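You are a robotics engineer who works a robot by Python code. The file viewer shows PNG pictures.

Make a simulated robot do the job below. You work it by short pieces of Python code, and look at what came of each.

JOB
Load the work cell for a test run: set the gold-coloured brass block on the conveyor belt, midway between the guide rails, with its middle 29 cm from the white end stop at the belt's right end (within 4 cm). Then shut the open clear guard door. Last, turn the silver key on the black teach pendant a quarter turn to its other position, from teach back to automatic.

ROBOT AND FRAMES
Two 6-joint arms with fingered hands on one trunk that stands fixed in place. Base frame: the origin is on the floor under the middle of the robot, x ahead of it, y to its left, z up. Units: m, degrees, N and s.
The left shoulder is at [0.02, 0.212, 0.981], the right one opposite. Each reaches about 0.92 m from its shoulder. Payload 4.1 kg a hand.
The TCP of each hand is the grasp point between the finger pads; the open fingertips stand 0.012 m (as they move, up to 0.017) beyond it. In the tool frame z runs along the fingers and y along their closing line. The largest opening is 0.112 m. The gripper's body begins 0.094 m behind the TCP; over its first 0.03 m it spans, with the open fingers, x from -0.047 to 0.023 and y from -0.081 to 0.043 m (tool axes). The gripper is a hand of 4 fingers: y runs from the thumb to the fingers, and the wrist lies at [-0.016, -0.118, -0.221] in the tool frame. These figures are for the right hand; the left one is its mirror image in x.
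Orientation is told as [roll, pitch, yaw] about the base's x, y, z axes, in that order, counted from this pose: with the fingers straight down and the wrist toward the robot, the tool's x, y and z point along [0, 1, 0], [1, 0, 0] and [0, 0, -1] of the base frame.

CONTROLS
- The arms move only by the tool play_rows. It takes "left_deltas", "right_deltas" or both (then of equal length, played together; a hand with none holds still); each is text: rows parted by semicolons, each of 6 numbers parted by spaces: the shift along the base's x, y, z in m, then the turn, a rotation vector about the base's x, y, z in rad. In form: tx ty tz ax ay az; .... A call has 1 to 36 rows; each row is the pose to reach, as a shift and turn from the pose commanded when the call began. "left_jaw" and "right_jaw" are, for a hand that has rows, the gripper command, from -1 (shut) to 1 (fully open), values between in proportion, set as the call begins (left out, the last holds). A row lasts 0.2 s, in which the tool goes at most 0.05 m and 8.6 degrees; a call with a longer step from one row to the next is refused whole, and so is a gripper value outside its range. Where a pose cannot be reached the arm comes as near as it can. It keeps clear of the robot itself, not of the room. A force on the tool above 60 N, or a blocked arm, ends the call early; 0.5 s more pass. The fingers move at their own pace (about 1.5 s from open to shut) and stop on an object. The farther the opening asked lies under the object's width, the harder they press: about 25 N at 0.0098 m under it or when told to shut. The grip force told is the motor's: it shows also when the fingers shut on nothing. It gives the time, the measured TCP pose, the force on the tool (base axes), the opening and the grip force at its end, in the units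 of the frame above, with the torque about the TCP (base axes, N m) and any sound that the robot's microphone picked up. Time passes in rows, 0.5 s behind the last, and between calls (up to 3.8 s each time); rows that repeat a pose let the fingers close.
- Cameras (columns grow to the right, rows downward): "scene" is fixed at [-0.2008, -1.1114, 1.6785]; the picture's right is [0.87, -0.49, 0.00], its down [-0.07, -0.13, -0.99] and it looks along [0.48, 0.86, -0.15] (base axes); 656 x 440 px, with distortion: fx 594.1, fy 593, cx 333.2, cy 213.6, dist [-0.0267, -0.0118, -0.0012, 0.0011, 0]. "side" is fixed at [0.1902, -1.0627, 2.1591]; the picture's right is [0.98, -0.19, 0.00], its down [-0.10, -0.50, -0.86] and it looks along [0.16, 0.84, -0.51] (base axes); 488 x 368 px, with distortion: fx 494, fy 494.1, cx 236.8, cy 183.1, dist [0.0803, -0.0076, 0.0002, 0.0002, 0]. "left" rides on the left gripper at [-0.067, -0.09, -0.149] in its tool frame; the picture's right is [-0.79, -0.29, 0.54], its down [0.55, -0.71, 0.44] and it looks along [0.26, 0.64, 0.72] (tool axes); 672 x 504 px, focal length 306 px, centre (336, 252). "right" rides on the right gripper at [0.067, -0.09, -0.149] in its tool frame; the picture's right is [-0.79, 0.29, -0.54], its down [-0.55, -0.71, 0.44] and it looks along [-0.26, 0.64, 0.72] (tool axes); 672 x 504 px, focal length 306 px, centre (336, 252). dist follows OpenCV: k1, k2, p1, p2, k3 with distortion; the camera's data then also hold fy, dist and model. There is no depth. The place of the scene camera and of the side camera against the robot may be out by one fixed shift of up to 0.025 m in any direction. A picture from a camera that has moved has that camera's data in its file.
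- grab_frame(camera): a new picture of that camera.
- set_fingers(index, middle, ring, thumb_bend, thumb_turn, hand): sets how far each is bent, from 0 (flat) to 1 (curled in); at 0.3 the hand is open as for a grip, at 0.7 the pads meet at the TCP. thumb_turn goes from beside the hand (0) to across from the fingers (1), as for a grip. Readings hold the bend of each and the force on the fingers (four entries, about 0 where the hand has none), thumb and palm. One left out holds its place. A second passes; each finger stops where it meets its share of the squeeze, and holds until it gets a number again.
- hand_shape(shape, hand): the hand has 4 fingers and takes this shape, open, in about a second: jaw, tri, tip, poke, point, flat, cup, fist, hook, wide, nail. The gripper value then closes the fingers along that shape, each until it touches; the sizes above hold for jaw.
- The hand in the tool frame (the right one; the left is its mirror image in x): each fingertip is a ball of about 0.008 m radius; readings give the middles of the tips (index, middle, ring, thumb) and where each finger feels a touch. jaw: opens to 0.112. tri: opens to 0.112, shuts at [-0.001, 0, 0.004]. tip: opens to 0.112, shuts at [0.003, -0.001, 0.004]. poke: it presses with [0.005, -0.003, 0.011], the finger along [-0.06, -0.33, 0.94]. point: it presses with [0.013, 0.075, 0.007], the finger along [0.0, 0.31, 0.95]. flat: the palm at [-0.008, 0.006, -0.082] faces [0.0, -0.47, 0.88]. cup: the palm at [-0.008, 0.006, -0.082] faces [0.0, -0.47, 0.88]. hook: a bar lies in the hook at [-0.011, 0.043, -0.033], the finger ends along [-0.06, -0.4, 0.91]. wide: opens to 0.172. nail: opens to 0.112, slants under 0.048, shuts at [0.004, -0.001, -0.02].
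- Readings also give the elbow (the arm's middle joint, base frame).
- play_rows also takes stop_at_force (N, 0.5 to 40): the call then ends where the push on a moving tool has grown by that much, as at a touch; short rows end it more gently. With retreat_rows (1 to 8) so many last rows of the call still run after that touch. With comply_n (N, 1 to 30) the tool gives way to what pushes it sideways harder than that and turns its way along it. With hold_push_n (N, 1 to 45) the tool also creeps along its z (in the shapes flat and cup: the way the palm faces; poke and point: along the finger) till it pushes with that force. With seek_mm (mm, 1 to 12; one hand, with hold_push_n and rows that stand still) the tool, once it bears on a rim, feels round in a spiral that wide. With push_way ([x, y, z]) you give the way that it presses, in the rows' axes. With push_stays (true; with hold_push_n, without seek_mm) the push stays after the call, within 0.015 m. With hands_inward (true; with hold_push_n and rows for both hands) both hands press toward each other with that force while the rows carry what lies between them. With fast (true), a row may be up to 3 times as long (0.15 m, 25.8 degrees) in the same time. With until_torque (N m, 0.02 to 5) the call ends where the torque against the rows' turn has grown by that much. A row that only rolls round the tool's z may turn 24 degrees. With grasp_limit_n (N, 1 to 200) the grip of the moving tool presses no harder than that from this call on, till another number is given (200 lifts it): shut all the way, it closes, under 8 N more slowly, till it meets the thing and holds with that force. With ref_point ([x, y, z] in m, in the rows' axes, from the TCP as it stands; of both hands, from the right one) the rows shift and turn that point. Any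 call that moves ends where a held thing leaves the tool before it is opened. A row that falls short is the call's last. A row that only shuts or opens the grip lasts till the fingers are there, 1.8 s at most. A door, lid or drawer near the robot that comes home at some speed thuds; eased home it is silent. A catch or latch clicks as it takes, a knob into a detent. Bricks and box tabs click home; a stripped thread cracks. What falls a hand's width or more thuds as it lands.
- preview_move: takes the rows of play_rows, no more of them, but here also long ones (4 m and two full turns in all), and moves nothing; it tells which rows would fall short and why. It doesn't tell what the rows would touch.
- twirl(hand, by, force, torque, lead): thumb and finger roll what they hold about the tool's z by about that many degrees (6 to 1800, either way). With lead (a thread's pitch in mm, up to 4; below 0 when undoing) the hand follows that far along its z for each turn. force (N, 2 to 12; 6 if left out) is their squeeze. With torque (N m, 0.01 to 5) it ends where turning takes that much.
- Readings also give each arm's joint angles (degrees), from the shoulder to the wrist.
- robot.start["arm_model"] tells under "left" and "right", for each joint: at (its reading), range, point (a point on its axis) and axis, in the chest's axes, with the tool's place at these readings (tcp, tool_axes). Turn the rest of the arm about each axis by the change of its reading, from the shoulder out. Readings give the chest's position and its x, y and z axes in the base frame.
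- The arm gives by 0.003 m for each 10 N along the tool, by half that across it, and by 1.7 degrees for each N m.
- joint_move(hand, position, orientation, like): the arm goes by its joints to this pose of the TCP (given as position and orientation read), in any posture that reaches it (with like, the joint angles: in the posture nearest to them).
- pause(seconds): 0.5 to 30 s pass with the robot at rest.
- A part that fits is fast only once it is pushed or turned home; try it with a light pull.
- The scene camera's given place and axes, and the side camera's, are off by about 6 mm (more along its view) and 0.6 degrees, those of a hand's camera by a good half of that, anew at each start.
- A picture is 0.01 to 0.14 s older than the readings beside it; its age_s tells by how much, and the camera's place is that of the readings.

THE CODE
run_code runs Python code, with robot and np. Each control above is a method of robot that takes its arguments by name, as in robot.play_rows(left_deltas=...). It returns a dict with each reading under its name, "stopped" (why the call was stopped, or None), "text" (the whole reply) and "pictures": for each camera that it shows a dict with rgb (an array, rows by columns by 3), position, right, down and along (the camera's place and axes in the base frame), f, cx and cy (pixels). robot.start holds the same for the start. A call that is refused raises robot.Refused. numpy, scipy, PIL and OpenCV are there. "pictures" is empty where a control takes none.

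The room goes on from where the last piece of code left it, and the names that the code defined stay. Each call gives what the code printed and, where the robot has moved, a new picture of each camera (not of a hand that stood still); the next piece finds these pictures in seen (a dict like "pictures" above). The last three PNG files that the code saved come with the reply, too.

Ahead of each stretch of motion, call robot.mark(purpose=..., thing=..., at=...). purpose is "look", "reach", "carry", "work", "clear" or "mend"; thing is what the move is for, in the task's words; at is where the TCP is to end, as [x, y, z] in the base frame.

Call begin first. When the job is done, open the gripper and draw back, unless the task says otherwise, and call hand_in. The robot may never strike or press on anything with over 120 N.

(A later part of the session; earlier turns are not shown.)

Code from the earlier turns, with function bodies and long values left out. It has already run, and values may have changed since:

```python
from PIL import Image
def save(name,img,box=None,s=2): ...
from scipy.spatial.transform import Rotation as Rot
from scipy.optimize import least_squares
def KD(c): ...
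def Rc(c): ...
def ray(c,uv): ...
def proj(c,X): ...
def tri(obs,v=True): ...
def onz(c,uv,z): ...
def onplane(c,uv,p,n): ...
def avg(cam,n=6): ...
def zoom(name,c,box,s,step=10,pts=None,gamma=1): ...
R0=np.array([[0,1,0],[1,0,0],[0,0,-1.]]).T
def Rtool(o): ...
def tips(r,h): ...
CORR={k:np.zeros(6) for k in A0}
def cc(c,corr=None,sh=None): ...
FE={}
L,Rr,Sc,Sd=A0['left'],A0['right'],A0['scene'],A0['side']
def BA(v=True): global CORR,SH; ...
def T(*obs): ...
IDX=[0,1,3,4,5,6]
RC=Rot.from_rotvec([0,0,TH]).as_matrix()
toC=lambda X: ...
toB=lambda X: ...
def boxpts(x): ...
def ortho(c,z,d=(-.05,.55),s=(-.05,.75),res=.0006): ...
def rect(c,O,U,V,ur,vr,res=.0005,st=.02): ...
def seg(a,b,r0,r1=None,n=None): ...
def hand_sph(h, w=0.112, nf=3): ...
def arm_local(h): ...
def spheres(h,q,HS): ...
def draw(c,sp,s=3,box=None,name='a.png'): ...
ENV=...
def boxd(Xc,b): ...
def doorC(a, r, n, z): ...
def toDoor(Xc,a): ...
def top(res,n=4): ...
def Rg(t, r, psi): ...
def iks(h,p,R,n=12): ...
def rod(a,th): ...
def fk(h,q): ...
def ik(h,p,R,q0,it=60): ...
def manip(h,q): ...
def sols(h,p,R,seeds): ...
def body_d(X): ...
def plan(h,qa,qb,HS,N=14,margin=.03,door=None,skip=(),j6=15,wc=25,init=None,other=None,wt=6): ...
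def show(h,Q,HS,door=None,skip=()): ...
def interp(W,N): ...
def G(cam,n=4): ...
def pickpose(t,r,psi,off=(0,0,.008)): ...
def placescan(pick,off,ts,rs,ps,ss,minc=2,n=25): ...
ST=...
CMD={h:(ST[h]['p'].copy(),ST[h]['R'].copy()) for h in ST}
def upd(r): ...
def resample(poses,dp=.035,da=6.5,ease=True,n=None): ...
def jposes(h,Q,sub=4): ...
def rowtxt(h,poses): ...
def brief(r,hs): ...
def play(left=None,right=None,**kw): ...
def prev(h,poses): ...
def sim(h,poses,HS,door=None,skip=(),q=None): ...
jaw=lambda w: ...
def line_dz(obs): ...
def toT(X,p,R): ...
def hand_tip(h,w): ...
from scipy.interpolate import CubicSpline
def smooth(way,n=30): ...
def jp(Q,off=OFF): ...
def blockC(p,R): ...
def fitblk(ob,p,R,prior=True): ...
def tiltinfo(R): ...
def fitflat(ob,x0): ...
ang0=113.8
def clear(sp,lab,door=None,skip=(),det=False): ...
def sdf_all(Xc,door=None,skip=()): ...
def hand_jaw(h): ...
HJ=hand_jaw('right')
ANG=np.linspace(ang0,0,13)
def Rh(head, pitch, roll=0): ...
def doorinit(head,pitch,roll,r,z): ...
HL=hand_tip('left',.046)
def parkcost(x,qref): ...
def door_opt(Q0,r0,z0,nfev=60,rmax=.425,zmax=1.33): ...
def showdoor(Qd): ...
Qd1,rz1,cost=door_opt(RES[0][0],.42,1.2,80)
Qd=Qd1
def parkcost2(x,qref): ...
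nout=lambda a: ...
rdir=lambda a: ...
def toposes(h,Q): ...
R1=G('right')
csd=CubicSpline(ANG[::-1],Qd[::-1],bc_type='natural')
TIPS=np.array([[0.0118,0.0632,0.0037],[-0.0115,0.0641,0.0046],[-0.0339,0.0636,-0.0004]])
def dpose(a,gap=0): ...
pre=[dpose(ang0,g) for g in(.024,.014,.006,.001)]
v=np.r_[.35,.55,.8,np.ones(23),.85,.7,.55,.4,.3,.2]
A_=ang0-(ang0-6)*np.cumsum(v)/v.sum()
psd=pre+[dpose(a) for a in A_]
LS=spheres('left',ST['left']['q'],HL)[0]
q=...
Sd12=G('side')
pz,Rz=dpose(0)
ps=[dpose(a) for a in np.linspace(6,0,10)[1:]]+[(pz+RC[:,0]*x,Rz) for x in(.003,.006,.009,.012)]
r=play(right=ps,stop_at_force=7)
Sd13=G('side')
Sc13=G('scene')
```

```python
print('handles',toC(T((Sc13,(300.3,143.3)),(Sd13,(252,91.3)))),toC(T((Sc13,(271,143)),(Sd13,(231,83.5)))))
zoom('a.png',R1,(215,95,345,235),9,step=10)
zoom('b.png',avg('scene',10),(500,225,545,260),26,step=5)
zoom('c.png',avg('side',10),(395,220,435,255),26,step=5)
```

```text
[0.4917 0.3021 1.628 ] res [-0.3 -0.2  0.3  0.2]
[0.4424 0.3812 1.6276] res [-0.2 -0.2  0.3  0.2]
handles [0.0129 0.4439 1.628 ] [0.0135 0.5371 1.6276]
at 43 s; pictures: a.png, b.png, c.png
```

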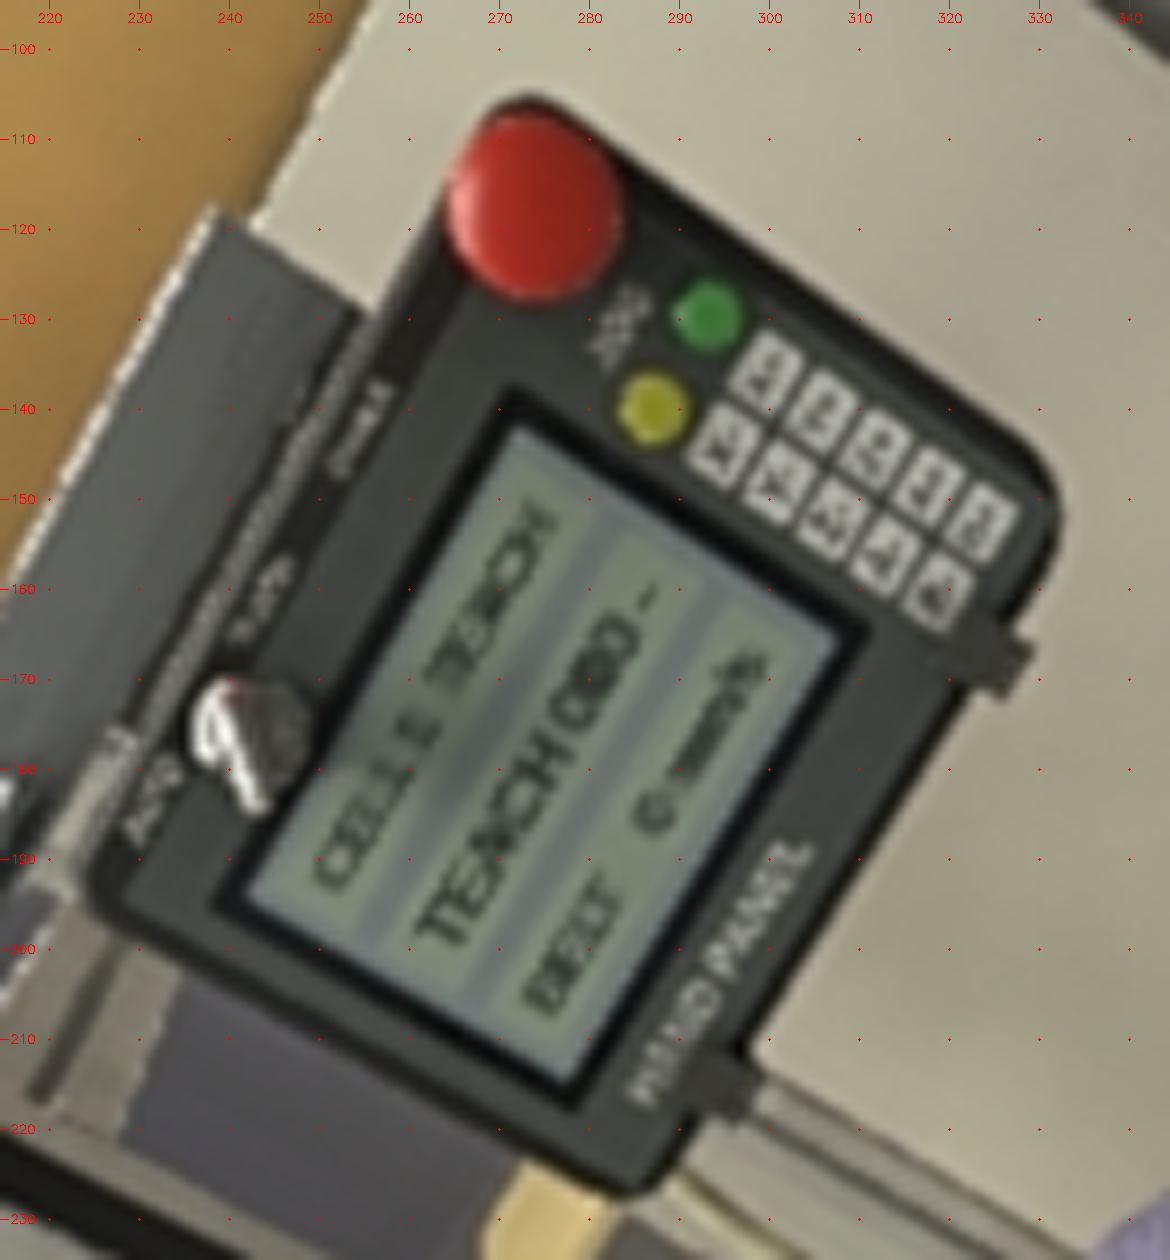

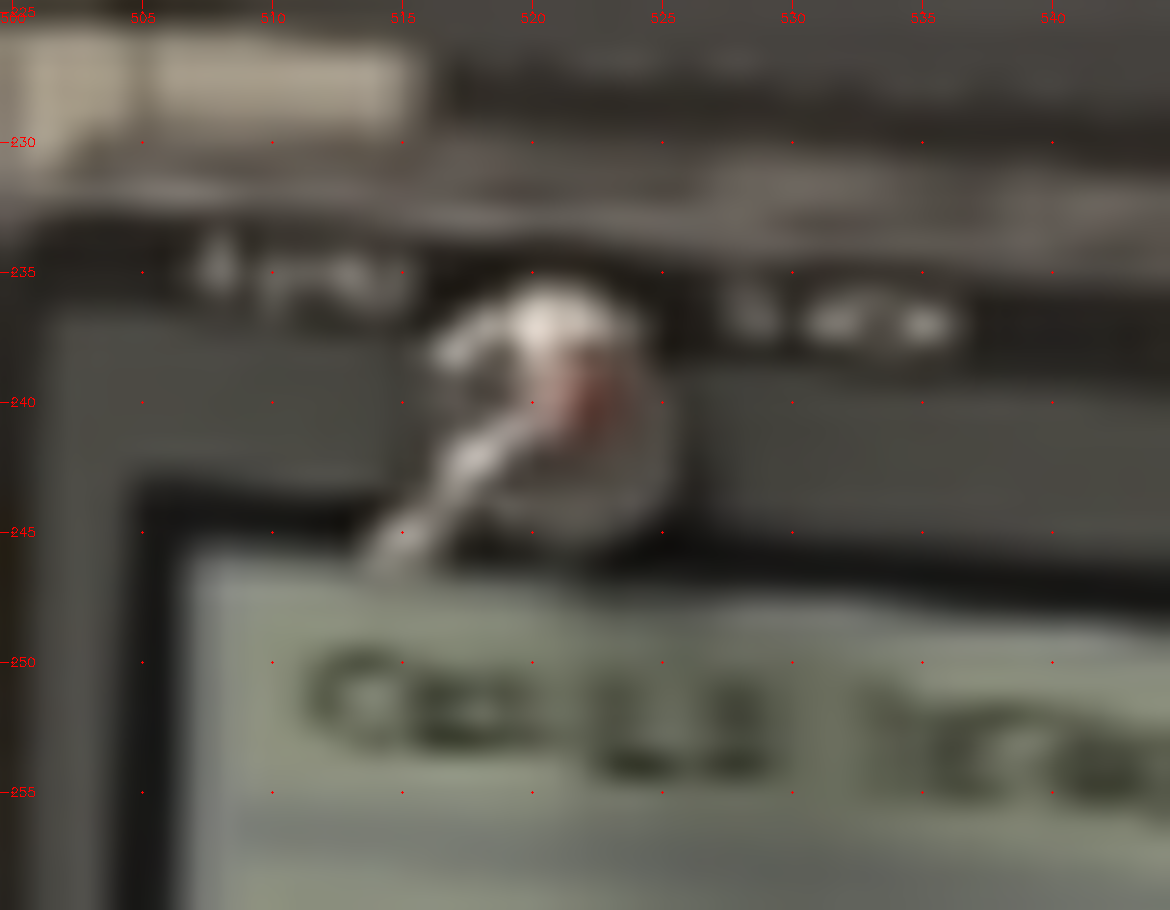

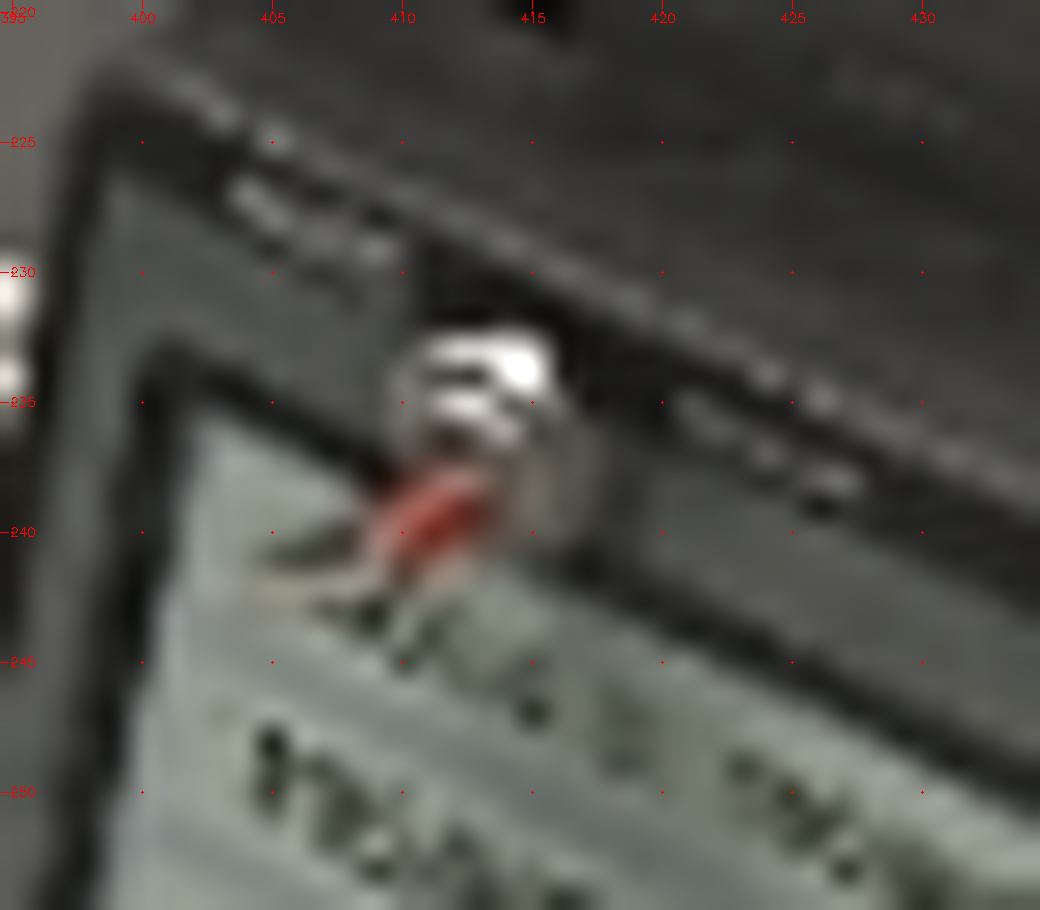

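```python
FE['estop'].append((R1,(273.7,117.5)));FE['yel'].append((R1,(287.2,140)));FE['grn'].append((R1,(293.2,129.6)))
FE['scrTL'].append((R1,(241.8,194.3)));FE['scrTR'].append((R1,(272,141.8)));FE['scrBR'].append((R1,(307.7,165.5)));FE['scrBL'].append((R1,(277.2,214.8)))
FE['led'].append((R1,(422.7,435.7)))
PT=BA(False)
for k in('estop','yel','grn','scrTL','scrTR','scrBR','scrBL'): print(k,toC(PT[k]),[np.round(proj(cc(c),PT[k])[0]-uv,1) for c,uv in FE[k]])
print(CORR)
print('barrel',toC(T((R1,(242.5,176)),(Sc,(520.7,240.7)),(Sd,(413.7,236.8)))))
print('red',toC(T((R1,(240.7,171.3)),(Sc,(522,240)),(Sd,(411,239.5)))))
print('low tip',toC(T((R1,(243,184)),(Sc,(514.5,246)),(Sd,(405,243)))))
for nm,c in(('a.png',R1),):
    Image.fromarray(rect(c,toB([-.005,0,0]),-RC[:,1],[0,0,-1],(.08,.18),(-1.465,-1.385),.0001,.01)).save(nm)
```

```text
estop [-0.0265 -0.2428  1.4235] [array([0.1, 0.4]), array([ 0. , -0.1]), array([-0.3,  0. ])]
yel [-0.0048 -0.2259  1.3861] [array([ 0., -0.]), array([0.1, 0.1]), array([-0.1,  0.1])]
grn [-0.0075 -0.2463  1.3863] [array([0., 0.]), array([-0., -0.]), array([ 0., -0.])]
scrTL [-0.0012 -0.1017  1.4058] [array([ 0.1, -0. ]), array([-0.1, -0.1]), array([ 0.1, -0. ])]
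scrTR [-0.0024 -0.2092  1.4062] [array([-0.3,  0.1]), array([0.1, 0. ]), array([-0. , -0.1])]
scrBR [-0.0029 -0.2091  1.3328] [array([0. , 0.1]), array([0. , 0.1]), array([-0.1,  0. ])]
scrBL [-0.0019 -0.1019  1.3327] [array([ 0. , -0.1]), array([-0.3, -0.3]), array([ 0.3, -0.2])]
{'scene': array([ 0.0022, -0.0005,  0.0061, -0.0059, -0.0004, -0.0045]), 'side': array([-0.0027,  0.0017, -0.0004,  0.0005,  0.0024,  0.002 ]), 'left': array([-0.0026, -0.0011, -0.0007,  0.0011, -0.0016,  0.0002]), 'right': array([-0.0009, -0.0007, -0.0069, -0.0009, -0.0056,  0.0061])}
[ 0.7833 -0.1951  1.4201] res [ 0.2 -0.2 -0.2  0.  -0.2 -0.2]
barrel [-0.0063 -0.1322  1.4201]
[ 0.7669 -0.2142  1.4267] res [-0.3  0.3 -0.1 -0.1  0.5  0.5]
red [-0.0304 -0.1396  1.4267]
[ 0.7564 -0.2041  1.413 ] res [ 0.6 -0.3  0.1 -0.2 -0.7 -0.5]
low tip [-0.0338 -0.1254  1.413 ]
at 43 s; pictures: a.png
```

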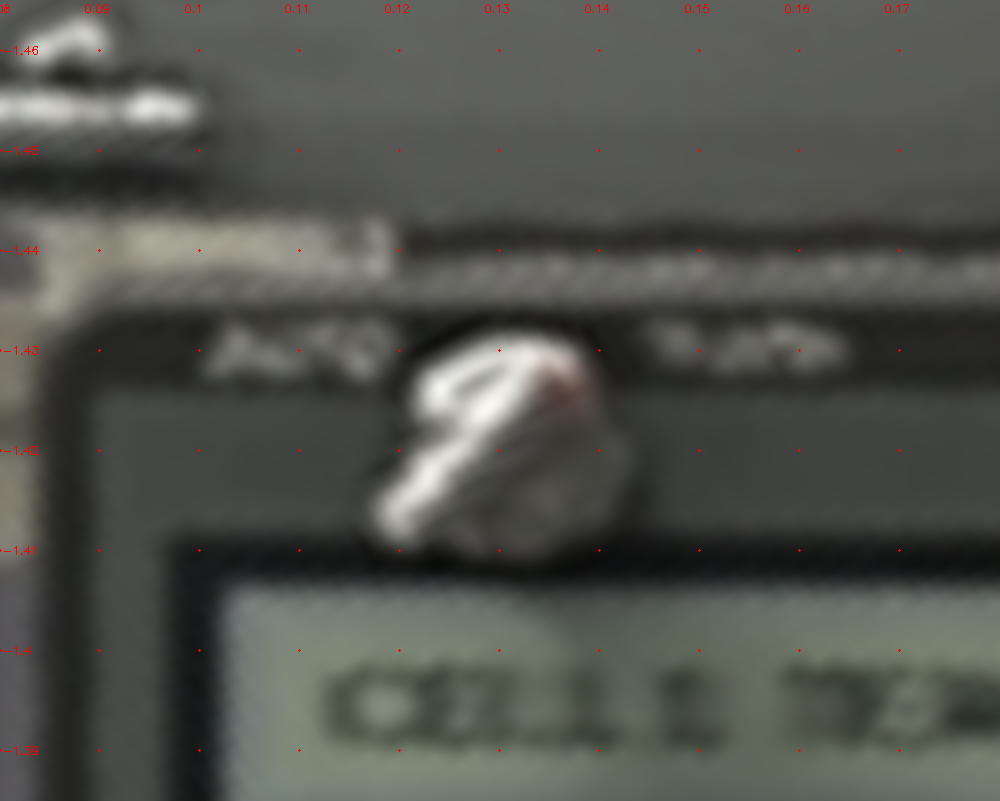

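```python
ENV['pend']=[-.004,.05,-.265,-.083,1.305,1.445];ENV['barrel']=[-.010,0,-.143,-.121,1.409,1.431];ENV['bracket']=[.03,.07,-.25,-.03,1.44,1.48]
ENV['estop']=[-.03,0,-.262,-.224,1.405,1.443];ENV['hingeU']=[-.008,.01,-.03,.05,1.65,1.71];ENV['Lhandle']=[-.045,.01,.525,.548,1.48,1.64]
KC=np.array([-.029,-.1322,1.420])
HK=hand_tip('right',.004);HKo=hand_tip('right',.026)
PK0=np.array([.0035,-.001,.004]);PL=np.array([.007,.019,.001]);PL/=np.linalg.norm(PL)
def frame(y,z):
    y=np.array(y,float);y/=np.linalg.norm(y);z=np.array(z,float);z-=y*(y@z);z/=np.linalg.norm(z);return np.c_[np.cross(y,z),y,z]
FT=frame(PL,[0,0,1])
def keypose(phi,beta,back=0,KC_=None):
    K=KC if KC_ is None else KC_
    n=np.array([0,-1,-1.])/2**.5;w=np.array([0,-1,1.])/2**.5;b=np.radians(beta)
    z=np.cos(b)*np.array([1.,0,0])+np.sin(b)*w
    M=Rot.from_rotvec([-np.radians(phi),0,0]).as_matrix()@frame(n,z)@FT.T;R=RC@M
    return toB(K)-R@PK0-back*R[:,2],R
sk=[[0,40,0,30,0,20,90],[0,40,0,30,60,-20,0],[0,40,0,30,-60,20,120],[0,40,0,30,120,20,-60],[0,40,0,30,-120,-20,160],[0,40,0,30,60,20,0],[0,40,0,30,-120,20,170],[0,40,0,30,0,-20,60]]
for phi in(0,25,50,75,105):
  for beta in(0,10,20,30,40,50,60):
    p,R=keypose(phi,beta)
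    for q in sols('right',p,R,sk):
        print(phi,beta,np.round(q)[IDX],np.round(manip('right',q),3),top(clear(*spheres('right',q,HK),door=0),2))
```

```text
25 20 [-11.  39.  24. 149. -38. -38.] [ 0.03 -1.  ] [('barrel', 10, 'tip'), ('pend', 16, 'tip')]
25 30 [-14.  36.  35. 128. -27. -12.] [ 0.035 -1.   ] [('barrel', 10, 'tip'), ('pend', 16, 'tip')]
25 40 [-17.  37.  38.  99. -25.  22.] [ 0.031 -1.   ] [('barrel', 10, 'tip'), ('pend', 16, 'tip')]
25 50 [-21.  40.  39.  74. -31.  52.] [ 0.035 -1.   ] [('pend', 6, 'curl'), ('barrel', 10, 'tip')]
25 60 [-23.  45.  36.  60. -38.  69.] [ 0.041 -1.   ] [('pend', -4, 'curl'), ('barrel', 10, 'tip')]
50 0 [-20.  37.  41. -60.  35. 141.] [0.017 1.   ] [('barrel', 11, 'tip'), ('pend', 17, 'tip')]
50 10 [ -9.  35.  33. 144. -25. -58.] [ 0.034 -1.   ] [('barrel', 10, 'tip'), ('pend', 16, 'tip')]
50 20 [-10.  33.  41. 122. -14. -30.] [ 0.02 -1.  ] [('barrel', 10, 'tip'), ('pend', 16, 'tip')]
50 30 [-15.  35.  45.  68. -15.  29.] [ 0.016 -1.   ] [('barrel', 10, 'tip'), ('pend', 16, 'tip')]
50 40 [-17.  37.  52.  31. -27.  71.] [ 0.036 -1.   ] [('barrel', 10, 'tip'), ('pend', 16, 'tip')]
50 50 [-17.  42.  52.  19. -38.  89.] [ 0.056 -1.   ] [('pend', 6, 'curl'), ('barrel', 10, 'tip')]
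50 60 [-17.  48.  46.  14. -45.  99.] [ 0.066 -1.   ] [('pend', -4, 'curl'), ('barrel', 10, 'tip')]
75 0 [-10.  34.  36. 128. -17. -68.] [ 0.023 -1.   ] [('barrel', 11, 'tip'), ('pend', 17, 'tip')]
75 10 [ -9.  33.  41. 108.  -7. -42.] [ 0.01 -1.  ] [('barrel', 10, 'tip'), ('pend', 16, 'tip')]
75 20 [-14.  34.  52.  21. -17.  50.] [ 0.022 -1.   ] [('barrel', 10, 'tip'), ('pend', 16, 'tip')]
75 20 [ -2.  35.  51. 158.  17. -84.] [0.02 1.  ] [('barrel', 10, 'tip'), ('pend', 16, 'tip')]
75 30 [-12.  37.  57.  -3. -30.  79.] [ 0.048 -1.   ] [('barrel', 10, 'tip'), ('pend', 16, 'tip')]
75 30 [ -0.  38.  48. 150.  26. -70.] [0.03 1.  ] [('barrel', 10, 'tip'), ('pend', 16, 'tip')]
75 40 [-10.  42.  55. -12. -40.  94.] [ 0.062 -1.   ] [('barrel', 10, 'tip'), ('pend', 16, 'tip')]
75 40 [  1.  44.  42. 147.  34. -61.] [0.038 1.   ] [('barrel', 10, 'tip'), ('pend', 16, 'tip')]
75 50 [ -9.  49.  46. -18. -47. 105.] [ 0.057 -1.   ] [('pend', 6, 'curl'), ('barrel', 10, 'tip')]
75 50 [  2.  51.  31. 146.  39. -53.] [0.034 1.   ] [('pend', 6, 'curl'), ('barrel', 10, 'tip')]
75 60 [ -8.  62.  24. -23. -46. 117.] [ 0.012 -1.   ] [('pend', -4, 'curl'), ('barrel', 10, 'tip')]
75 60 [ -8.  68.  10. -26. -39. 122.] [0.012 1.   ] [('pend', -4, 'curl'), ('barrel', 10, 'tip')]
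105 0 [-15.  34.  51.  16. -19.  18.] [ 0.026 -1.   ] [('barrel', 11, 'tip'), ('pend', 17, 'tip')]
105 0 [  -2.   34.   50.  157.   18. -119.] [0.022 1.   ] [('barrel', 11, 'tip'), ('pend', 17, 'tip')]
105 10 [-11.  36.  56. -14. -27.  54.] [ 0.043 -1.   ] [('barrel', 10, 'tip'), ('pend', 16, 'tip')]
105 10 [ -0.  37.  40. 128.  20. -83.] [0.02 1.  ] [('barrel', 10, 'tip'), ('pend', 16, 'tip')]
105 20 [ -7.  40.  53. -31. -35.  76.] [ 0.047 -1.   ] [('barrel', 10, 'tip'), ('pend', 16, 'tip')]
105 20 [  1.  43.  29. 113.  27. -62.] [0.023 1.   ] [('barrel', 10, 'tip'), ('pend', 16, 'tip')]
105 30 [ -3.  48.  42. -44. -42.  95.] [ 0.034 -1.   ] [('barrel', 10, 'tip'), ('pend', 16, 'tip')]
at 43 s; pictures: none, as the robot has not moved
```

```python
OFFR=np.array([0,.002,.001])
def keyseq(phis,betas,q,HS_=None,pr=True):
    out=[]
    for phi,b in zip(phis,betas):
        p,R=keypose(phi,b);q,e=ik('right',p+OFFR,R,q,100);out.append(q)
        if pr: print(round(phi),round(b),'%.4f'%e,np.round(q)[IDX],np.round(manip('right',q),3),top(clear(*spheres('right',q,HS_ or HK),door=0),3))
    return out
ph=np.linspace(20,112,11)
for b0,b1 in((36,22),(32,24),(40,20)):
    print(b0,b1);QK=keyseq(ph,np.interp(ph,[20,60,112],[b0,b0,b1]),[-17,37,0,38,99,-25,22])
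for phi in(12,16,20,24):
  for b in(30,35,40,45): keyseq([phi],[b],[-17,37,0,38,99,-25,22],HKo)
```

```text
36 22
20 36 0.0000 [-16.  37.  34. 120. -29.   3.] [ 0.035 -1.   ] [('barrel', 9, 'tip'), ('pend', 15, 'tip'), ('bracket', 52, 'tip')]
29 36 0.0000 [-16.  36.  39. 103. -23.  13.] [ 0.028 -1.   ] [('barrel', 9, 'tip'), ('pend', 15, 'tip'), ('bracket', 53, 'tip')]
38 36 0.0000 [-17.  35.  43.  79. -19.  30.] [ 0.023 -1.   ] [('barrel', 9, 'tip'), ('pend', 15, 'tip'), ('bracket', 53, 'tip')]
48 36 0.0000 [-17.  36.  48.  49. -21.  53.] [ 0.024 -1.   ] [('barrel', 9, 'tip'), ('pend', 15, 'tip'), ('bracket', 52, 'tip')]
57 36 0.0000 [-16.  37.  53.  23. -26.  71.] [ 0.036 -1.   ] [('barrel', 9, 'tip'), ('pend', 15, 'tip'), ('estop', 49, 'finger')]
66 34 0.0000 [-14.  38.  56.   7. -29.  79.] [ 0.046 -1.   ] [('barrel', 9, 'tip'), ('pend', 15, 'tip'), ('estop', 47, 'curl')]
75 32 0.0000 [-12.  38.  56.  -5. -32.  82.] [ 0.051 -1.   ] [('barrel', 9, 'tip'), ('pend', 15, 'tip'), ('estop', 42, 'curl')]
84 29 0.0000 [-10.  39.  56. -16. -34.  84.] [ 0.053 -1.   ] [('barrel', 9, 'tip'), ('pend', 15, 'tip'), ('estop', 35, 'curl')]
94 27 0.0000 [ -8.  40.  54. -25. -36.  84.] [ 0.051 -1.   ] [('barrel', 9, 'tip'), ('pend', 15, 'tip'), ('estop', 29, 'curl')]
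103 24 0.0000 [ -6.  42.  51. -34. -38.  84.] [ 0.046 -1.   ] [('barrel', 9, 'tip'), ('pend', 15, 'tip'), ('estop', 27, 'curl')]
112 22 0.0000 [ -4.  44.  47. -43. -39.  83.] [ 0.039 -1.   ] [('barrel', 9, 'tip'), ('pend', 15, 'tip'), ('estop', 28, 'curl')]
32 24
20 32 0.0000 [-15.  37.  32. 130. -31.  -9.] [ 0.037 -1.   ] [('barrel', 9, 'tip'), ('pend', 15, 'tip'), ('bracket', 52, 'tip')]
29 32 0.0000 [-14.  35.  38. 116. -23.  -2.] [ 0.03 -1.  ] [('barrel', 9, 'tip'), ('pend', 15, 'tip'), ('bracket', 53, 'tip')]
38 32 0.0000 [-15.  35.  42.  96. -18.  11.] [ 0.022 -1.   ] [('barrel', 9, 'tip'), ('pend', 15, 'tip'), ('bracket', 53, 'tip')]
48 32 0.0000 [-16.  35.  45.  67. -16.  33.] [ 0.018 -1.   ] [('barrel', 9, 'tip'), ('pend', 15, 'tip'), ('bracket', 52, 'tip')]
57 32 0.0000 [-16.  36.  51.  33. -20.  59.] [ 0.026 -1.   ] [('barrel', 9, 'tip'), ('pend', 15, 'tip'), ('estop', 50, 'finger')]
66 31 0.0000 [-15.  36.  55.  12. -25.  72.] [ 0.038 -1.   ] [('barrel', 9, 'tip'), ('pend', 15, 'tip'), ('estop', 48, 'curl')]
75 30 0.0000 [-13.  37.  56.  -2. -29.  78.] [ 0.047 -1.   ] [('barrel', 9, 'tip'), ('pend', 15, 'tip'), ('estop', 43, 'curl')]
84 28 0.0000 [-10.  39.  56. -15. -33.  82.] [ 0.052 -1.   ] [('barrel', 9, 'tip'), ('pend', 15, 'tip'), ('estop', 35, 'curl')]
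94 27 0.0000 [ -8.  40.  54. -25. -36.  84.] [ 0.051 -1.   ] [('barrel', 9, 'tip'), ('pend', 15, 'tip'), ('estop', 29, 'curl')]
103 25 0.0000 [ -6.  43.  50. -36. -38.  85.] [ 0.045 -1.   ] [('barrel', 9, 'tip'), ('pend', 15, 'tip'), ('estop', 26, 'curl')]
112 24 0.0000 [ -3.  46.  44. -46. -40.  88.] [ 0.035 -1.   ] [('barrel', 9, 'tip'), ('pend', 15, 'tip'), ('estop', 26, 'curl')]
40 20
20 40 0.0000 [-17.  37.  35. 110. -29.  15.] [ 0.034 -1.   ] [('barrel', 9, 'tip'), ('pend', 15, 'tip'), ('bracket', 52, 'tip')]
29 40 0.0000 [-18.  36.  40.  90. -24.  28.] [ 0.028 -1.   ] [('barrel', 9, 'tip'), ('pend', 15, 'tip'), ('bracket', 53, 'tip')]
38 40 0.0000 [-18.  36.  45.  64. -23.  47.] [ 0.026 -1.   ] [('barrel', 9, 'tip'), ('pend', 15, 'tip'), ('bracket', 53, 'tip')]
48 40 0.0000 [-18.  37.  50.  37. -26.  67.] [ 0.033 -1.   ] [('barrel', 9, 'tip'), ('pend', 15, 'tip'), ('bracket', 52, 'tip')]
57 40 0.0000 [-16.  38.  54.  17. -30.  80.] [ 0.046 -1.   ] [('barrel', 9, 'tip'), ('pend', 15, 'tip'), ('estop', 48, 'finger')]
66 38 0.0000 [-14.  39.  56.   3. -33.  85.] [ 0.053 -1.   ] [('barrel', 9, 'tip'), ('pend', 15, 'tip'), ('estop', 46, 'curl')]
75 34 0.0000 [-12.  39.  56.  -8. -34.  86.] [ 0.055 -1.   ] [('barrel', 9, 'tip'), ('pend', 15, 'tip'), ('estop', 41, 'curl')]
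84 31 0.0000 [-10.  40.  55. -17. -35.  85.] [ 0.054 -1.   ] [('barrel', 9, 'tip'), ('pend', 15, 'tip'), ('estop', 35, 'curl')]
94 27 0.0000 [ -8.  41.  54. -26. -36.  84.] [ 0.051 -1.   ] [('barrel', 9, 'tip'), ('pend', 15, 'tip'), ('estop', 29, 'curl')]
103 24 0.0000 [ -6.  41.  52. -33. -37.  82.] [ 0.046 -1.   ] [('barrel', 9, 'tip'), ('pend', 15, 'tip'), ('estop', 28, 'curl')]
112 20 0.0000 [ -5.  42.  49. -40. -38.  79.] [ 0.042 -1.   ] [('barrel', 9, 'tip'), ('pend', 15, 'tip'), ('estop', 29, 'curl')]
12 30 0.0000 [-14.  41.  19. 144. -42. -18.] [ 0.023 -1.   ] [('barrel', 9, 'tip'), ('pend', 14, 'tip'), ('bracket', 52, 'tip')]
12 35 0.0000 [-16.  40.  25. 134. -37.  -6.] [ 0.033 -1.   ] [('barrel', 9, 'tip'), ('pend', 14, 'tip'), ('bracket', 52, 'tip')]
12 40 0.0000 [-17.  39.  28. 123. -35.   7.] [ 0.036 -1.   ] [('barrel', 8, 'tip'), ('pend', 13, 'tip'), ('bracket', 53, 'tip')]
12 45 0.0000 [-19.  40.  28. 113. -35.  19.] [ 0.036 -1.   ] [('barrel', 8, 'tip'), ('pend', 10, 'curl'), ('bracket', 53, 'tip')]
16 30 0.0000 [-14.  39.  26. 139. -36. -16.] [ 0.034 -1.   ] [('barrel', 9, 'tip'), ('pend', 14, 'tip'), ('bracket', 52, 'tip')]
16 35 0.0000 [-16.  38.  30. 128. -33.  -3.] [ 0.037 -1.   ] [('barrel', 9, 'tip'), ('pend', 14, 'tip'), ('bracket', 52, 'tip')]
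16 40 0.0000 [-17.  38.  32. 117. -32.  11.] [ 0.036 -1.   ] [('barrel', 8, 'tip'), ('pend', 13, 'tip'), ('bracket', 53, 'tip')]
16 45 0.0000 [-19.  39.  32. 105. -32.  24.] [ 0.036 -1.   ] [('barrel', 8, 'tip'), ('pend', 10, 'curl'), ('bracket', 53, 'tip')]
20 30 0.0000 [-14.  37.  31. 135. -32. -14.] [ 0.037 -1.   ] [('barrel', 9, 'tip'), ('pend', 14, 'tip'), ('bracket', 52, 'tip')]
20 35 0.0000 [-16.  37.  34. 123. -29.   0.] [ 0.036 -1.   ] [('barrel', 9, 'tip'), ('pend', 14, 'tip'), ('bracket', 53, 'tip')]
20 40 0.0000 [-17.  37.  35. 110. -29.  15.] [ 0.034 -1.   ] [('barrel', 9, 'tip'), ('pend', 13, 'tip'), ('bracket', 53, 'tip')]
20 45 0.0000 [-19.  39.  36.  97. -30.  30.] [ 0.034 -1.   ] [('barrel', 8, 'tip'), ('pend', 10, 'curl'), ('bracket', 53, 'tip')]
24 30 0.0000 [-14.  36.  34. 130. -28. -12.] [ 0.036 -1.   ] [('barrel', 9, 'tip'), ('pend', 14, 'tip'), ('bracket', 52, 'tip')]
24 35 0.0000 [-15.  36.  36. 116. -26.   4.] [ 0.033 -1.   ] [('barrel', 9, 'tip'), ('pend', 14, 'tip'), ('bracket', 53, 'tip')]
24 40 0.0000 [-17.  37.  37. 102. -26.  20.] [ 0.032 -1.   ] [('barrel', 9, 'tip'), ('pend', 13, 'tip'), ('bracket', 53, 'tip')]
24 45 0.0000 [-19.  38.  38.  88. -28.  36.] [ 0.033 -1.   ] [('barrel', 9, 'tip'), ('pend', 10, 'curl'), ('bracket', 53, 'tip')]
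at 43 s; pictures: none, as the robot has not moved
```

```python
qk0=keyseq([20],[38],[-17,37,0,35,110,-29,15],HKo)[0];pk,Rk=fk('right',qk0)[:2]
qq=qk0
for bk in(.02,.05,.08,.11,.14):
    for dirn in ([-1,0,0],):
        qq,e=ik('right',pk+RC@np.array(dirn)*bk,Rk,qq);print(bk,e);show('right',[qq],HJ,0)
qq=qk0
for bk in(.02,.05,.08,.11,.14):
    qq,e=ik('right',pk-Rk[:,2]*bk,Rk,qq);print(bk,e);show('right',[qq],HJ,0)
qlook=ik('right',pk-Rk[:,2]*.05-RC[:,0]*.06,Rk,qk0)[0]
qback=np.array(csd(12));print(qback)
print('line');QJ=interp([qback,qlook],14);show('right',QJ,HJ,0)
print(np.round([fk('right',q)[0] for q in QJ],3))
```

```text
20 38 0.0000 [-17.  37.  34. 115. -29.   9.] [ 0.035 -1.   ] [('barrel', 9, 'tip'), ('pend', 14, 'tip'), ('bracket', 53, 'tip')]
0.02 5.128086788401012e-09
[-17  32  42 110 -28  15] [-0.049 -0.128  1.416] [ 0.035 -1.   ] [('pend', 6, 'tip'), ('estop', 41, 'tip'), ('barrel', 42, 'tip')] body 234
0.05 5.0523694359516705e-09
[-16  27  51 104 -27  21] [-0.079 -0.128  1.416] [ 0.034 -1.   ] [('pend', 36, 'tip'), ('estop', 56, 'tip'), ('barrel', 58, 'tip')] body 228
0.08 7.758935838668126e-06
[-16  21  58 100 -26  26] [-0.109 -0.128  1.416] [ 0.033 -1.   ] [('pend', 66, 'tip'), ('estop', 78, 'tip'), ('barrel', 79, 'tip')] body 223
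0.11 5.264583698137411e-06
[-16  16  65  97 -25  29] [-0.139 -0.128  1.416] [ 0.032 -1.   ] [('pend', 96, 'tip'), ('estop', 101, 'tip'), ('barrel', 104, 'tip')] body 221
0.14 7.132786265858248e-06
[-15  12  70  96 -24  31] [-0.169 -0.128  1.416] [ 0.03 -1.  ] [('pend', 126, 'tip'), ('estop', 126, 'tip'), ('barrel', 131, 'tip')] body 219
0.02 2.48771118829587e-08
[-18  32  44 105 -28  20] [-0.045 -0.122  1.406] [ 0.035 -1.   ] [('pend', 2, 'tip'), ('barrel', 47, 'tip'), ('estop', 51, 'tip')] body 231
0.05 1.578160872021577e-08
[-19  27  57  92 -28  35] [-0.068 -0.113  1.39 ] [ 0.035 -1.   ] [('pend', 25, 'tip'), ('barrel', 68, 'tip'), ('estop', 74, 'tip')] body 221
0.08 2.3397544139730352e-09
[-20  22  67  81 -30  47] [-0.092 -0.103  1.373] [ 0.037 -1.   ] [('pend', 49, 'tip'), ('barrel', 94, 'tip'), ('estop', 100, 'tip')] body 215
0.11 1.9058110352435565e-09
[-21  18  77  73 -32  57] [-0.115 -0.094  1.357] [ 0.039 -1.   ] [('pend', 73, 'tip'), ('Rpost', 117, 'tip'), ('barrel', 121, 'tip')] body 210
0.14 1.350604651102865e-05
[-22  14  86  66 -35  65] [-0.139 -0.085  1.341] [ 0.042 -1.   ] [('pend', 99, 'tip'), ('Rpost', 130, 'tip'), ('barrel', 149, 'tip')] body 207
[-67.6817  17.1137   0.      91.7446 -49.3488  31.7762 143.0654]
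line
[-68  17  92 -49  32 143] [-0.133  0.46   1.35 ] [0.036 1.   ] [('Rdoor', 79, 'tip'), ('Ldoor', 98, 'tip'), ('handle', 149, 'distal')] body 84
[-64  17  90 -40  28 136] [-0.122  0.443  1.351] [0.032 1.   ] [('Rdoor', 67, 'tip'), ('Ldoor', 98, 'tip'), ('handle', 153, 'distal')] body 93
[-61  17  89 -30  23 129] [-0.111  0.423  1.358] [0.028 1.   ] [('Rdoor', 55, 'tip'), ('Ldoor', 104, 'tip'), ('handle', 145, 'thumb')] body 104
[-57  17  87 -21  19 122] [-0.1    0.4    1.369] [0.024 1.   ] [('Rdoor', 43, 'tip'), ('Ldoor', 116, 'tip'), ('handle', 129, 'thumb')] body 117
[-54  17  86 -11  15 114] [-0.089  0.371  1.382] [0.02 1.  ] [('Rdoor', 32, 'tip'), ('handle', 118, 'thumb'), ('Ldoor', 136, 'tip')] body 130
[-50  17  84  -2  11 107] [-0.079  0.336  1.397] [0.015 1.   ] [('Rdoor', 22, 'tip'), ('handle', 119, 'thumb'), ('Ldoor', 161, 'tip')] body 144
[-47  17  83   8   6 100] [-0.071  0.296  1.412] [0.01 1.  ] [('Rdoor', 15, 'tip'), ('handle', 135, 'thumb'), ('Ldoor', 190, 'thumb')] body 159
[-43  17  81  18   2  93] [-0.064  0.25   1.425] [0.005 1.   ] [('Rdoor', 11, 'tip'), ('handle', 166, 'thumb'), ('Rpost', 172, 'finger')] body 167
[-40  17  80  27  -2  86] [-0.062  0.2    1.434] [ 0. -1.] [('Rdoor', 9, 'tip'), ('Rpost', 128, 'finger'), ('bracket', 182, 'finger')] body 174
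[-36  17  78  37  -7  79] [-0.063  0.146  1.44 ] [ 0.006 -1.   ] [('Rdoor', 11, 'tip'), ('Rpost', 82, 'distal'), ('bracket', 133, 'tip')] body 181
[-33  17  76  46 -11  72] [-0.068  0.091  1.44 ] [ 0.011 -1.   ] [('Rdoor', 18, 'tip'), ('Rpost', 38, 'tip'), ('bracket', 87, 'tip')] body 188
[-29  17  75  56 -15  64] [-0.077  0.036  1.435] [ 0.017 -1.   ] [('Rdoor', 30, 'tip'), ('Rpost', 33, 'tip'), ('pend', 71, 'tip')] body 195
[-25  17  73  65 -19  57] [-0.091 -0.017  1.425] [ 0.023 -1.   ] [('pend', 50, 'tip'), ('Rpost', 50, 'tip'), ('barrel', 68, 'tip')] body 202
[-22  17  72  75 -24  50] [-0.108 -0.067  1.41 ] [ 0.028 -1.   ] [('pend', 60, 'tip'), ('barrel', 74, 'tip'), ('Rpost', 91, 'tip')] body 208
[-18  17  70  84 -28  43] [-0.128 -0.113  1.39 ] [ 0.034 -1.   ] [('pend', 85, 'tip'), ('barrel', 109, 'tip'), ('estop', 111, 'tip')] body 215
[[ 0.36   0.237  1.35 ]
 [ 0.378  0.229  1.351]
 [ 0.398  0.219  1.358]
 [ 0.42   0.204  1.369]
 [ 0.444  0.186  1.382]
 [ 0.471  0.162  1.397]
 [ 0.5    0.132  1.412]
 [ 0.53   0.097  1.425]
 [ 0.559  0.056  1.434]
 [ 0.587  0.01   1.44 ]
 [ 0.612 -0.039  1.44 ]
 [ 0.633 -0.091  1.435]
 [ 0.65  -0.143  1.425]
 [ 0.663 -0.195  1.41 ]
 [ 0.67  -0.244  1.39 ]]
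at 43 s; pictures: none, as the robot has not moved
```

```python
qlook=ik('right',pk-Rk[:,2]*.07-RC[:,0]*.085,Rk,qk0)[0];show('right',[qlook],HJ,0)
q0=ST['right']['q'];LS=spheres('left',ST['left']['q'],HL)[0]
def tr(x):
    qb=np.zeros(7);qb[IDX]=x;r=[]
    for q in interp([qb,qlook],8)[:-1]:
        sp,lab=spheres('right',q,HJ);r+=[40*max(0,.095-(sdf_all(toC(sp[:,:3]),0)-sp[:,3]).min()),30*max(0,.1-(body_d(sp[5:,:3])-sp[5:,3]).min())]
    return np.r_[r,np.radians(x-(q0*.72+qlook*.28)[IDX]),.05*max(0,26-x[4])]
s=least_squares(tr,np.array([-58,5,100,-20,28,120.]));qb=np.zeros(7);qb[IDX]=s.x
QB=plan('right',q0,qb,HJ,N=8,margin=.06,door=0,j6=24,wc=10,other=LS);show('right',QB,HJ,0)
print('line');QJ=interp([qb,qlook],10);show('right',QJ,HJ,0)
PJ=np.array([fk('right',q)[0] for q in QJ]);print(np.round(PJ,3))
```

```text
[-19  10  81  77 -29  51] [-0.169 -0.107  1.379] [ 0.035 -1.   ] [('pend', 126, 'tip'), ('barrel', 149, 'tip'), ('estop', 150, 'tip')] body 213
[-66  32  83 -77  37 153] [-0.045  0.481  1.333] [0.038 1.   ] [('Rdoor', -4, 'tip'), ('Ldoor', 40, 'tip'), ('handle', 116, 'palm')] body 77
[-66  25  85 -70  38 149] [-0.079  0.448  1.366] [0.039 1.   ] [('Rdoor', 30, 'tip'), ('Ldoor', 82, 'tip'), ('handle', 113, 'finger')] body 86
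[-66  19  86 -64  38 146] [-0.106  0.414  1.396] [0.04 1.  ] [('Rdoor', 57, 'tip'), ('handle', 114, 'tip'), ('Ldoor', 125, 'tip')] body 83
[-64  15  85 -59  37 142] [-0.126  0.379  1.424] [0.039 1.   ] [('Rdoor', 78, 'tip'), ('handle', 122, 'thumb'), ('Lhandle', 151, 'thumb')] body 76
[-62  11  84 -54  35 139] [-0.143  0.345  1.451] [0.037 1.   ] [('Rdoor', 94, 'tip'), ('handle', 135, 'thumb'), ('Lhandle', 181, 'thumb')] body 74
[-59   8  82 -49  33 135] [-0.156  0.31   1.478] [0.035 1.   ] [('Rdoor', 108, 'tip'), ('handle', 160, 'thumb'), ('Lhandle', 216, 'thumb')] body 78
[-56   6  80 -44  31 131] [-0.168  0.275  1.504] [0.033 1.   ] [('Rdoor', 120, 'tip'), ('handle', 190, 'thumb'), ('Rpost', 238, 'finger')] body 87
[-53   4  78 -39  28 128] [-0.18   0.24   1.529] [0.03 1.  ] [('Rdoor', 132, 'tip'), ('hingeU', 220, 'tip'), ('Rpost', 220, 'tip')] body 100
[-49   3  76 -34  25 124] [-0.192  0.205  1.554] [0.027 1.   ] [('Rdoor', 143, 'tip'), ('hingeU', 193, 'tip'), ('Rpost', 203, 'tip')] body 116
line
[-49   3  76 -34  25 124] [-0.192  0.205  1.554] [0.027 1.   ] [('Rdoor', 143, 'tip'), ('hingeU', 193, 'tip'), ('Rpost', 203, 'tip')] body 116
[-46   4  76 -23  19 117] [-0.181  0.199  1.546] [0.022 1.   ] [('Rdoor', 129, 'tip'), ('hingeU', 187, 'tip'), ('Rpost', 190, 'tip')] body 134
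[-43   5  77 -12  14 110] [-0.171  0.186  1.541] [0.017 1.   ] [('Rdoor', 118, 'tip'), ('Rpost', 175, 'tip'), ('hingeU', 177, 'tip')] body 152
[-40   5  77  -1   9 102] [-0.163  0.165  1.537] [0.011 1.   ] [('Rdoor', 108, 'tip'), ('Rpost', 155, 'tip'), ('hingeU', 166, 'tip')] body 171
[-37   6  78  10   3  95] [-0.156  0.137  1.531] [0.005 1.   ] [('Rdoor', 101, 'tip'), ('Rpost', 132, 'tip'), ('hingeU', 157, 'tip')] body 186
[-34   7  78  21  -2  88] [-0.151  0.102  1.522] [ 0.001 -1.   ] [('Rdoor', 96, 'tip'), ('Rpost', 112, 'tip'), ('bracket', 156, 'tip')] body 196
[-31   8  79  32  -7  80] [-0.148  0.061  1.508] [ 0.008 -1.   ] [('Rdoor', 94, 'tip'), ('Rpost', 99, 'tip'), ('bracket', 133, 'tip')] body 198
[-28   8  79  44 -13  73] [-0.148  0.018  1.487] [ 0.014 -1.   ] [('Rdoor', 99, 'tip'), ('Rpost', 99, 'tip'), ('pend', 110, 'tip')] body 201
[-25   9  80  55 -18  66] [-0.151 -0.026  1.458] [ 0.021 -1.   ] [('pend', 99, 'tip'), ('Rpost', 108, 'tip'), ('barrel', 108, 'tip')] body 205
[-22  10  80  66 -23  59] [-0.158 -0.069  1.422] [ 0.028 -1.   ] [('pend', 108, 'tip'), ('barrel', 112, 'tip'), ('Rpost', 133, 'tip')] body 208
[-19  10  81  77 -29  51] [-0.169 -0.107  1.379] [ 0.035 -1.   ] [('pend', 126, 'tip'), ('barrel', 149, 'tip'), ('estop', 150, 'tip')] body 213
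[[ 0.446 -0.009  1.554]
 [ 0.459 -0.008  1.546]
 [ 0.474 -0.014  1.541]
 [ 0.492 -0.028  1.537]
 [ 0.513 -0.048  1.531]
 [ 0.536 -0.075  1.522]
 [ 0.56  -0.107  1.508]
 [ 0.584 -0.144  1.487]
 [ 0.605 -0.183  1.458]
 [ 0.621 -0.223  1.422]
 [ 0.632 -0.26   1.379]]
at 43 s; pictures: none, as the robot has not moved
```

```python
def tr2(x):
    qb=np.zeros(7);qb[IDX]=x;p=fk('right',qb)[0]
    return np.r_[tr(x),6*(p[2]-1.38)]
s=least_squares(tr2,np.array([-58,5,100,-20,28,120.]));qb2=np.zeros(7);qb2[IDX]=s.x
QB2=plan('right',q0,qb2,HJ,N=8,margin=.06,door=0,j6=24,wc=10,other=LS);show('right',QB2,HJ,0)
print('line');QJ=interp([qb2,qlook],10);show('right',QJ,HJ,0)
PJ=np.array([fk('right',q)[0] for q in QJ]);print(np.round(PJ,3))
for q in QB2:
    sp=spheres('right',q,HJ)[0];print(round(1000*(np.linalg.norm(sp[:,None,:3]-LS[None,:,:3],axis=2)-LS[None,:,3]-sp[:,None,3]).min()),end=' ')
```

```text
[-66  32  83 -77  37 153] [-0.045  0.481  1.333] [0.038 1.   ] [('Rdoor', -4, 'tip'), ('Ldoor', 40, 'tip'), ('handle', 116, 'palm')] body 77
[-66  24  87 -70  38 149] [-0.077  0.439  1.346] [0.04 1.  ] [('Rdoor', 29, 'tip'), ('Ldoor', 91, 'tip'), ('handle', 133, 'finger')] body 89
[-64  18  90 -64  38 146] [-0.102  0.396  1.356] [0.041 1.   ] [('Rdoor', 54, 'tip'), ('Ldoor', 137, 'thumb'), ('handle', 147, 'thumb')] body 98
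[-61  14  92 -58  37 142] [-0.119  0.353  1.365] [0.041 1.   ] [('Rdoor', 73, 'tip'), ('handle', 153, 'thumb'), ('Ldoor', 168, 'thumb')] body 102
[-57  10  93 -52  36 138] [-0.132  0.31   1.373] [0.04 1.  ] [('Rdoor', 87, 'tip'), ('handle', 168, 'thumb'), ('Ldoor', 201, 'thumb')] body 111
[-53   7  93 -47  34 134] [-0.142  0.267  1.38 ] [0.038 1.   ] [('Rdoor', 97, 'tip'), ('handle', 191, 'thumb'), ('Rpost', 219, 'finger')] body 126
[-48   4  93 -42  31 130] [-0.15   0.224  1.387] [0.036 1.   ] [('Rdoor', 106, 'tip'), ('Rpost', 189, 'tip'), ('handle', 221, 'thumb')] body 144
[-44   2  93 -37  29 127] [-0.157  0.181  1.393] [0.033 1.   ] [('Rdoor', 115, 'tip'), ('Rpost', 162, 'tip'), ('bracket', 218, 'tip')] body 165
[-39   1  92 -32  26 123] [-0.164  0.138  1.399] [0.03 1.  ] [('Rdoor', 124, 'tip'), ('Rpost', 144, 'tip'), ('bracket', 195, 'tip')] body 186
line
[-39   1  92 -32  26 123] [-0.164  0.138  1.399] [0.03 1.  ] [('Rdoor', 124, 'tip'), ('Rpost', 144, 'tip'), ('bracket', 195, 'tip')] body 186
[-37   2  91 -21  20 116] [-0.156  0.138  1.405] [0.024 1.   ] [('Rdoor', 113, 'tip'), ('Rpost', 136, 'tip'), ('bracket', 187, 'tip')] body 194
[-35   3  90 -10  15 108] [-0.15   0.132  1.415] [0.018 1.   ] [('Rdoor', 105, 'tip'), ('Rpost', 127, 'tip'), ('bracket', 175, 'tip')] body 201
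[-33   4  89   0   9 101] [-0.145  0.117  1.427] [0.012 1.   ] [('Rdoor', 99, 'tip'), ('Rpost', 115, 'tip'), ('bracket', 160, 'tip')] body 201
[-31   5  88  11   4  94] [-0.142  0.095  1.437] [0.006 1.   ] [('Rdoor', 94, 'tip'), ('Rpost', 105, 'tip'), ('bracket', 144, 'tip')] body 202
[-29   6  87  22  -1  87] [-0.14   0.067  1.443] [ 0.001 -1.   ] [('Rdoor', 93, 'tip'), ('Rpost', 97, 'tip'), ('pend', 132, 'tip')] body 203
[-27   7  85  33  -7  80] [-0.141  0.034  1.445] [ 0.007 -1.   ] [('Rdoor', 94, 'tip'), ('Rpost', 97, 'tip'), ('pend', 113, 'tip')] body 204
[-25   8  84  44 -12  73] [-0.145 -0.003  1.439] [ 0.014 -1.   ] [('pend', 102, 'tip'), ('Rpost', 102, 'tip'), ('Rdoor', 108, 'tip')] body 205
[-23   8  83  55 -18  66] [-0.151 -0.04   1.427] [ 0.021 -1.   ] [('pend', 100, 'tip'), ('barrel', 107, 'tip'), ('Rpost', 115, 'tip')] body 207
[-21   9  82  66 -23  58] [-0.159 -0.075  1.406] [ 0.028 -1.   ] [('pend', 111, 'tip'), ('barrel', 120, 'tip'), ('Rpost', 139, 'tip')] body 210
[-19  10  81  77 -29  51] [-0.169 -0.107  1.379] [ 0.035 -1.   ] [('pend', 126, 'tip'), ('barrel', 149, 'tip'), ('estop', 150, 'tip')] body 213
[[ 0.506 -0.051  1.399]
 [ 0.512 -0.047  1.405]
 [ 0.521 -0.049  1.415]
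 [ 0.533 -0.058  1.427]
 [ 0.547 -0.075  1.437]
 [ 0.564 -0.098  1.443]
 [ 0.58  -0.127  1.445]
 [ 0.597 -0.16   1.439]
 [ 0.612 -0.194  1.427]
 [ 0.624 -0.229  1.406]
 [ 0.632 -0.26   1.379]]
93 121 152 182 218 258 299 314 314
at 43 s; pictures: none, as the robot has not moved
```

```python
poses=jposes('right',QB2);o0=poses[0][0]-CMD['right'][0];poses=[(a-o0,b) for a,b in poses];poses[0]=CMD['right']
ps=resample(poses,dp=.04,da=7);print(len(ps));prev('right',ps)
robot.mark(purpose='clear',thing='clear guard door',at=[float(x) for x in np.round(ps[-1][0],3)])
r=play(right=ps)
pl_,Rl_=fk('right',qlook)[:2];pl_=pl_-OFFR
def eul(R): return [float(x) for x in Rot.from_matrix(R@R0.T).as_euler('xyz',degrees=True)]
print(eul(ST['right']['R']),r['right_orientation'],eul(Rl_))
show('right',interp([ST['right']['q'],qlook],6),HJ,0)
```

```text
12
every row is in reach
right fingertips at the last pose, as now bent (base frame): [[0.564, -0.074, 1.384], [0.557, -0.072, 1.362], [0.547, -0.073, 1.341], [0.452, -0.024, 1.42]]
t 46.0 stopped None
right cell [-0.1664  0.1358  1.3952] err mm [-0.2 -1.7 -2.8] deg 0.51 q [-38.3   1.1  91.7 -30.6  25.8 121.1]
  F [0.5, -0.8, 0.1] M [-0.05, 0.02, 0.02] open 0.1123 grip 0.1 ff [0.1, 0.0, 0.0, 0.0, 0.0, 0.0] tips [[0.0118, 0.0632, 0.0037], [-0.0115, 0.0641, 0.0046], [-0.0339, 0.0636, -0.0004], [0.0, -0.0649, 0.0022]]
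  fk err [0.7 3.  2.3] 0.11
> right joints allow a turn about the tool's z of: [60.0, -10.0]
[86.8, 21.800000000000004, -25.000000000000004] [86.8, 21.8, -25.0] [136.1850024087493, 41.9745830046164, -43.97691255184827]
[-38   1  92 -31  26 121] [-0.164  0.138  1.398] [0.03 1.  ] [('Rdoor', 123, 'tip'), ('Rpost', 144, 'tip'), ('bracket', 195, 'tip')] body 186
[-35   3  90 -13  17 109] [-0.152  0.134  1.412] [0.021 1.   ] [('Rdoor', 107, 'tip'), ('Rpost', 130, 'tip'), ('bracket', 179, 'tip')] body 200
[-32   4  88   5   8  98] [-0.143  0.11   1.43 ] [0.01 1.  ] [('Rdoor', 97, 'tip'), ('Rpost', 111, 'tip'), ('bracket', 154, 'tip')] body 201
[-28   6  86  23  -1  86] [-0.14   0.066  1.443] [ 0. -1.] [('Rdoor', 93, 'tip'), ('Rpost', 97, 'tip'), ('pend', 131, 'tip')] body 203
[-25   7  85  41 -11  75] [-0.144  0.009  1.442] [ 0.012 -1.   ] [('Rpost', 100, 'tip'), ('Rdoor', 102, 'tip'), ('pend', 104, 'tip')] body 205
[-22   9  83  59 -20  63] [-0.153 -0.052  1.421] [ 0.023 -1.   ] [('pend', 102, 'tip'), ('barrel', 109, 'tip'), ('Rpost', 122, 'tip')] body 208
[-19  10  81  77 -29  51] [-0.169 -0.107  1.379] [ 0.035 -1.   ] [('pend', 126, 'tip'), ('barrel', 149, 'tip'), ('estop', 150, 'tip')] body 213
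at 46 s; pictures: scene, right, side
```

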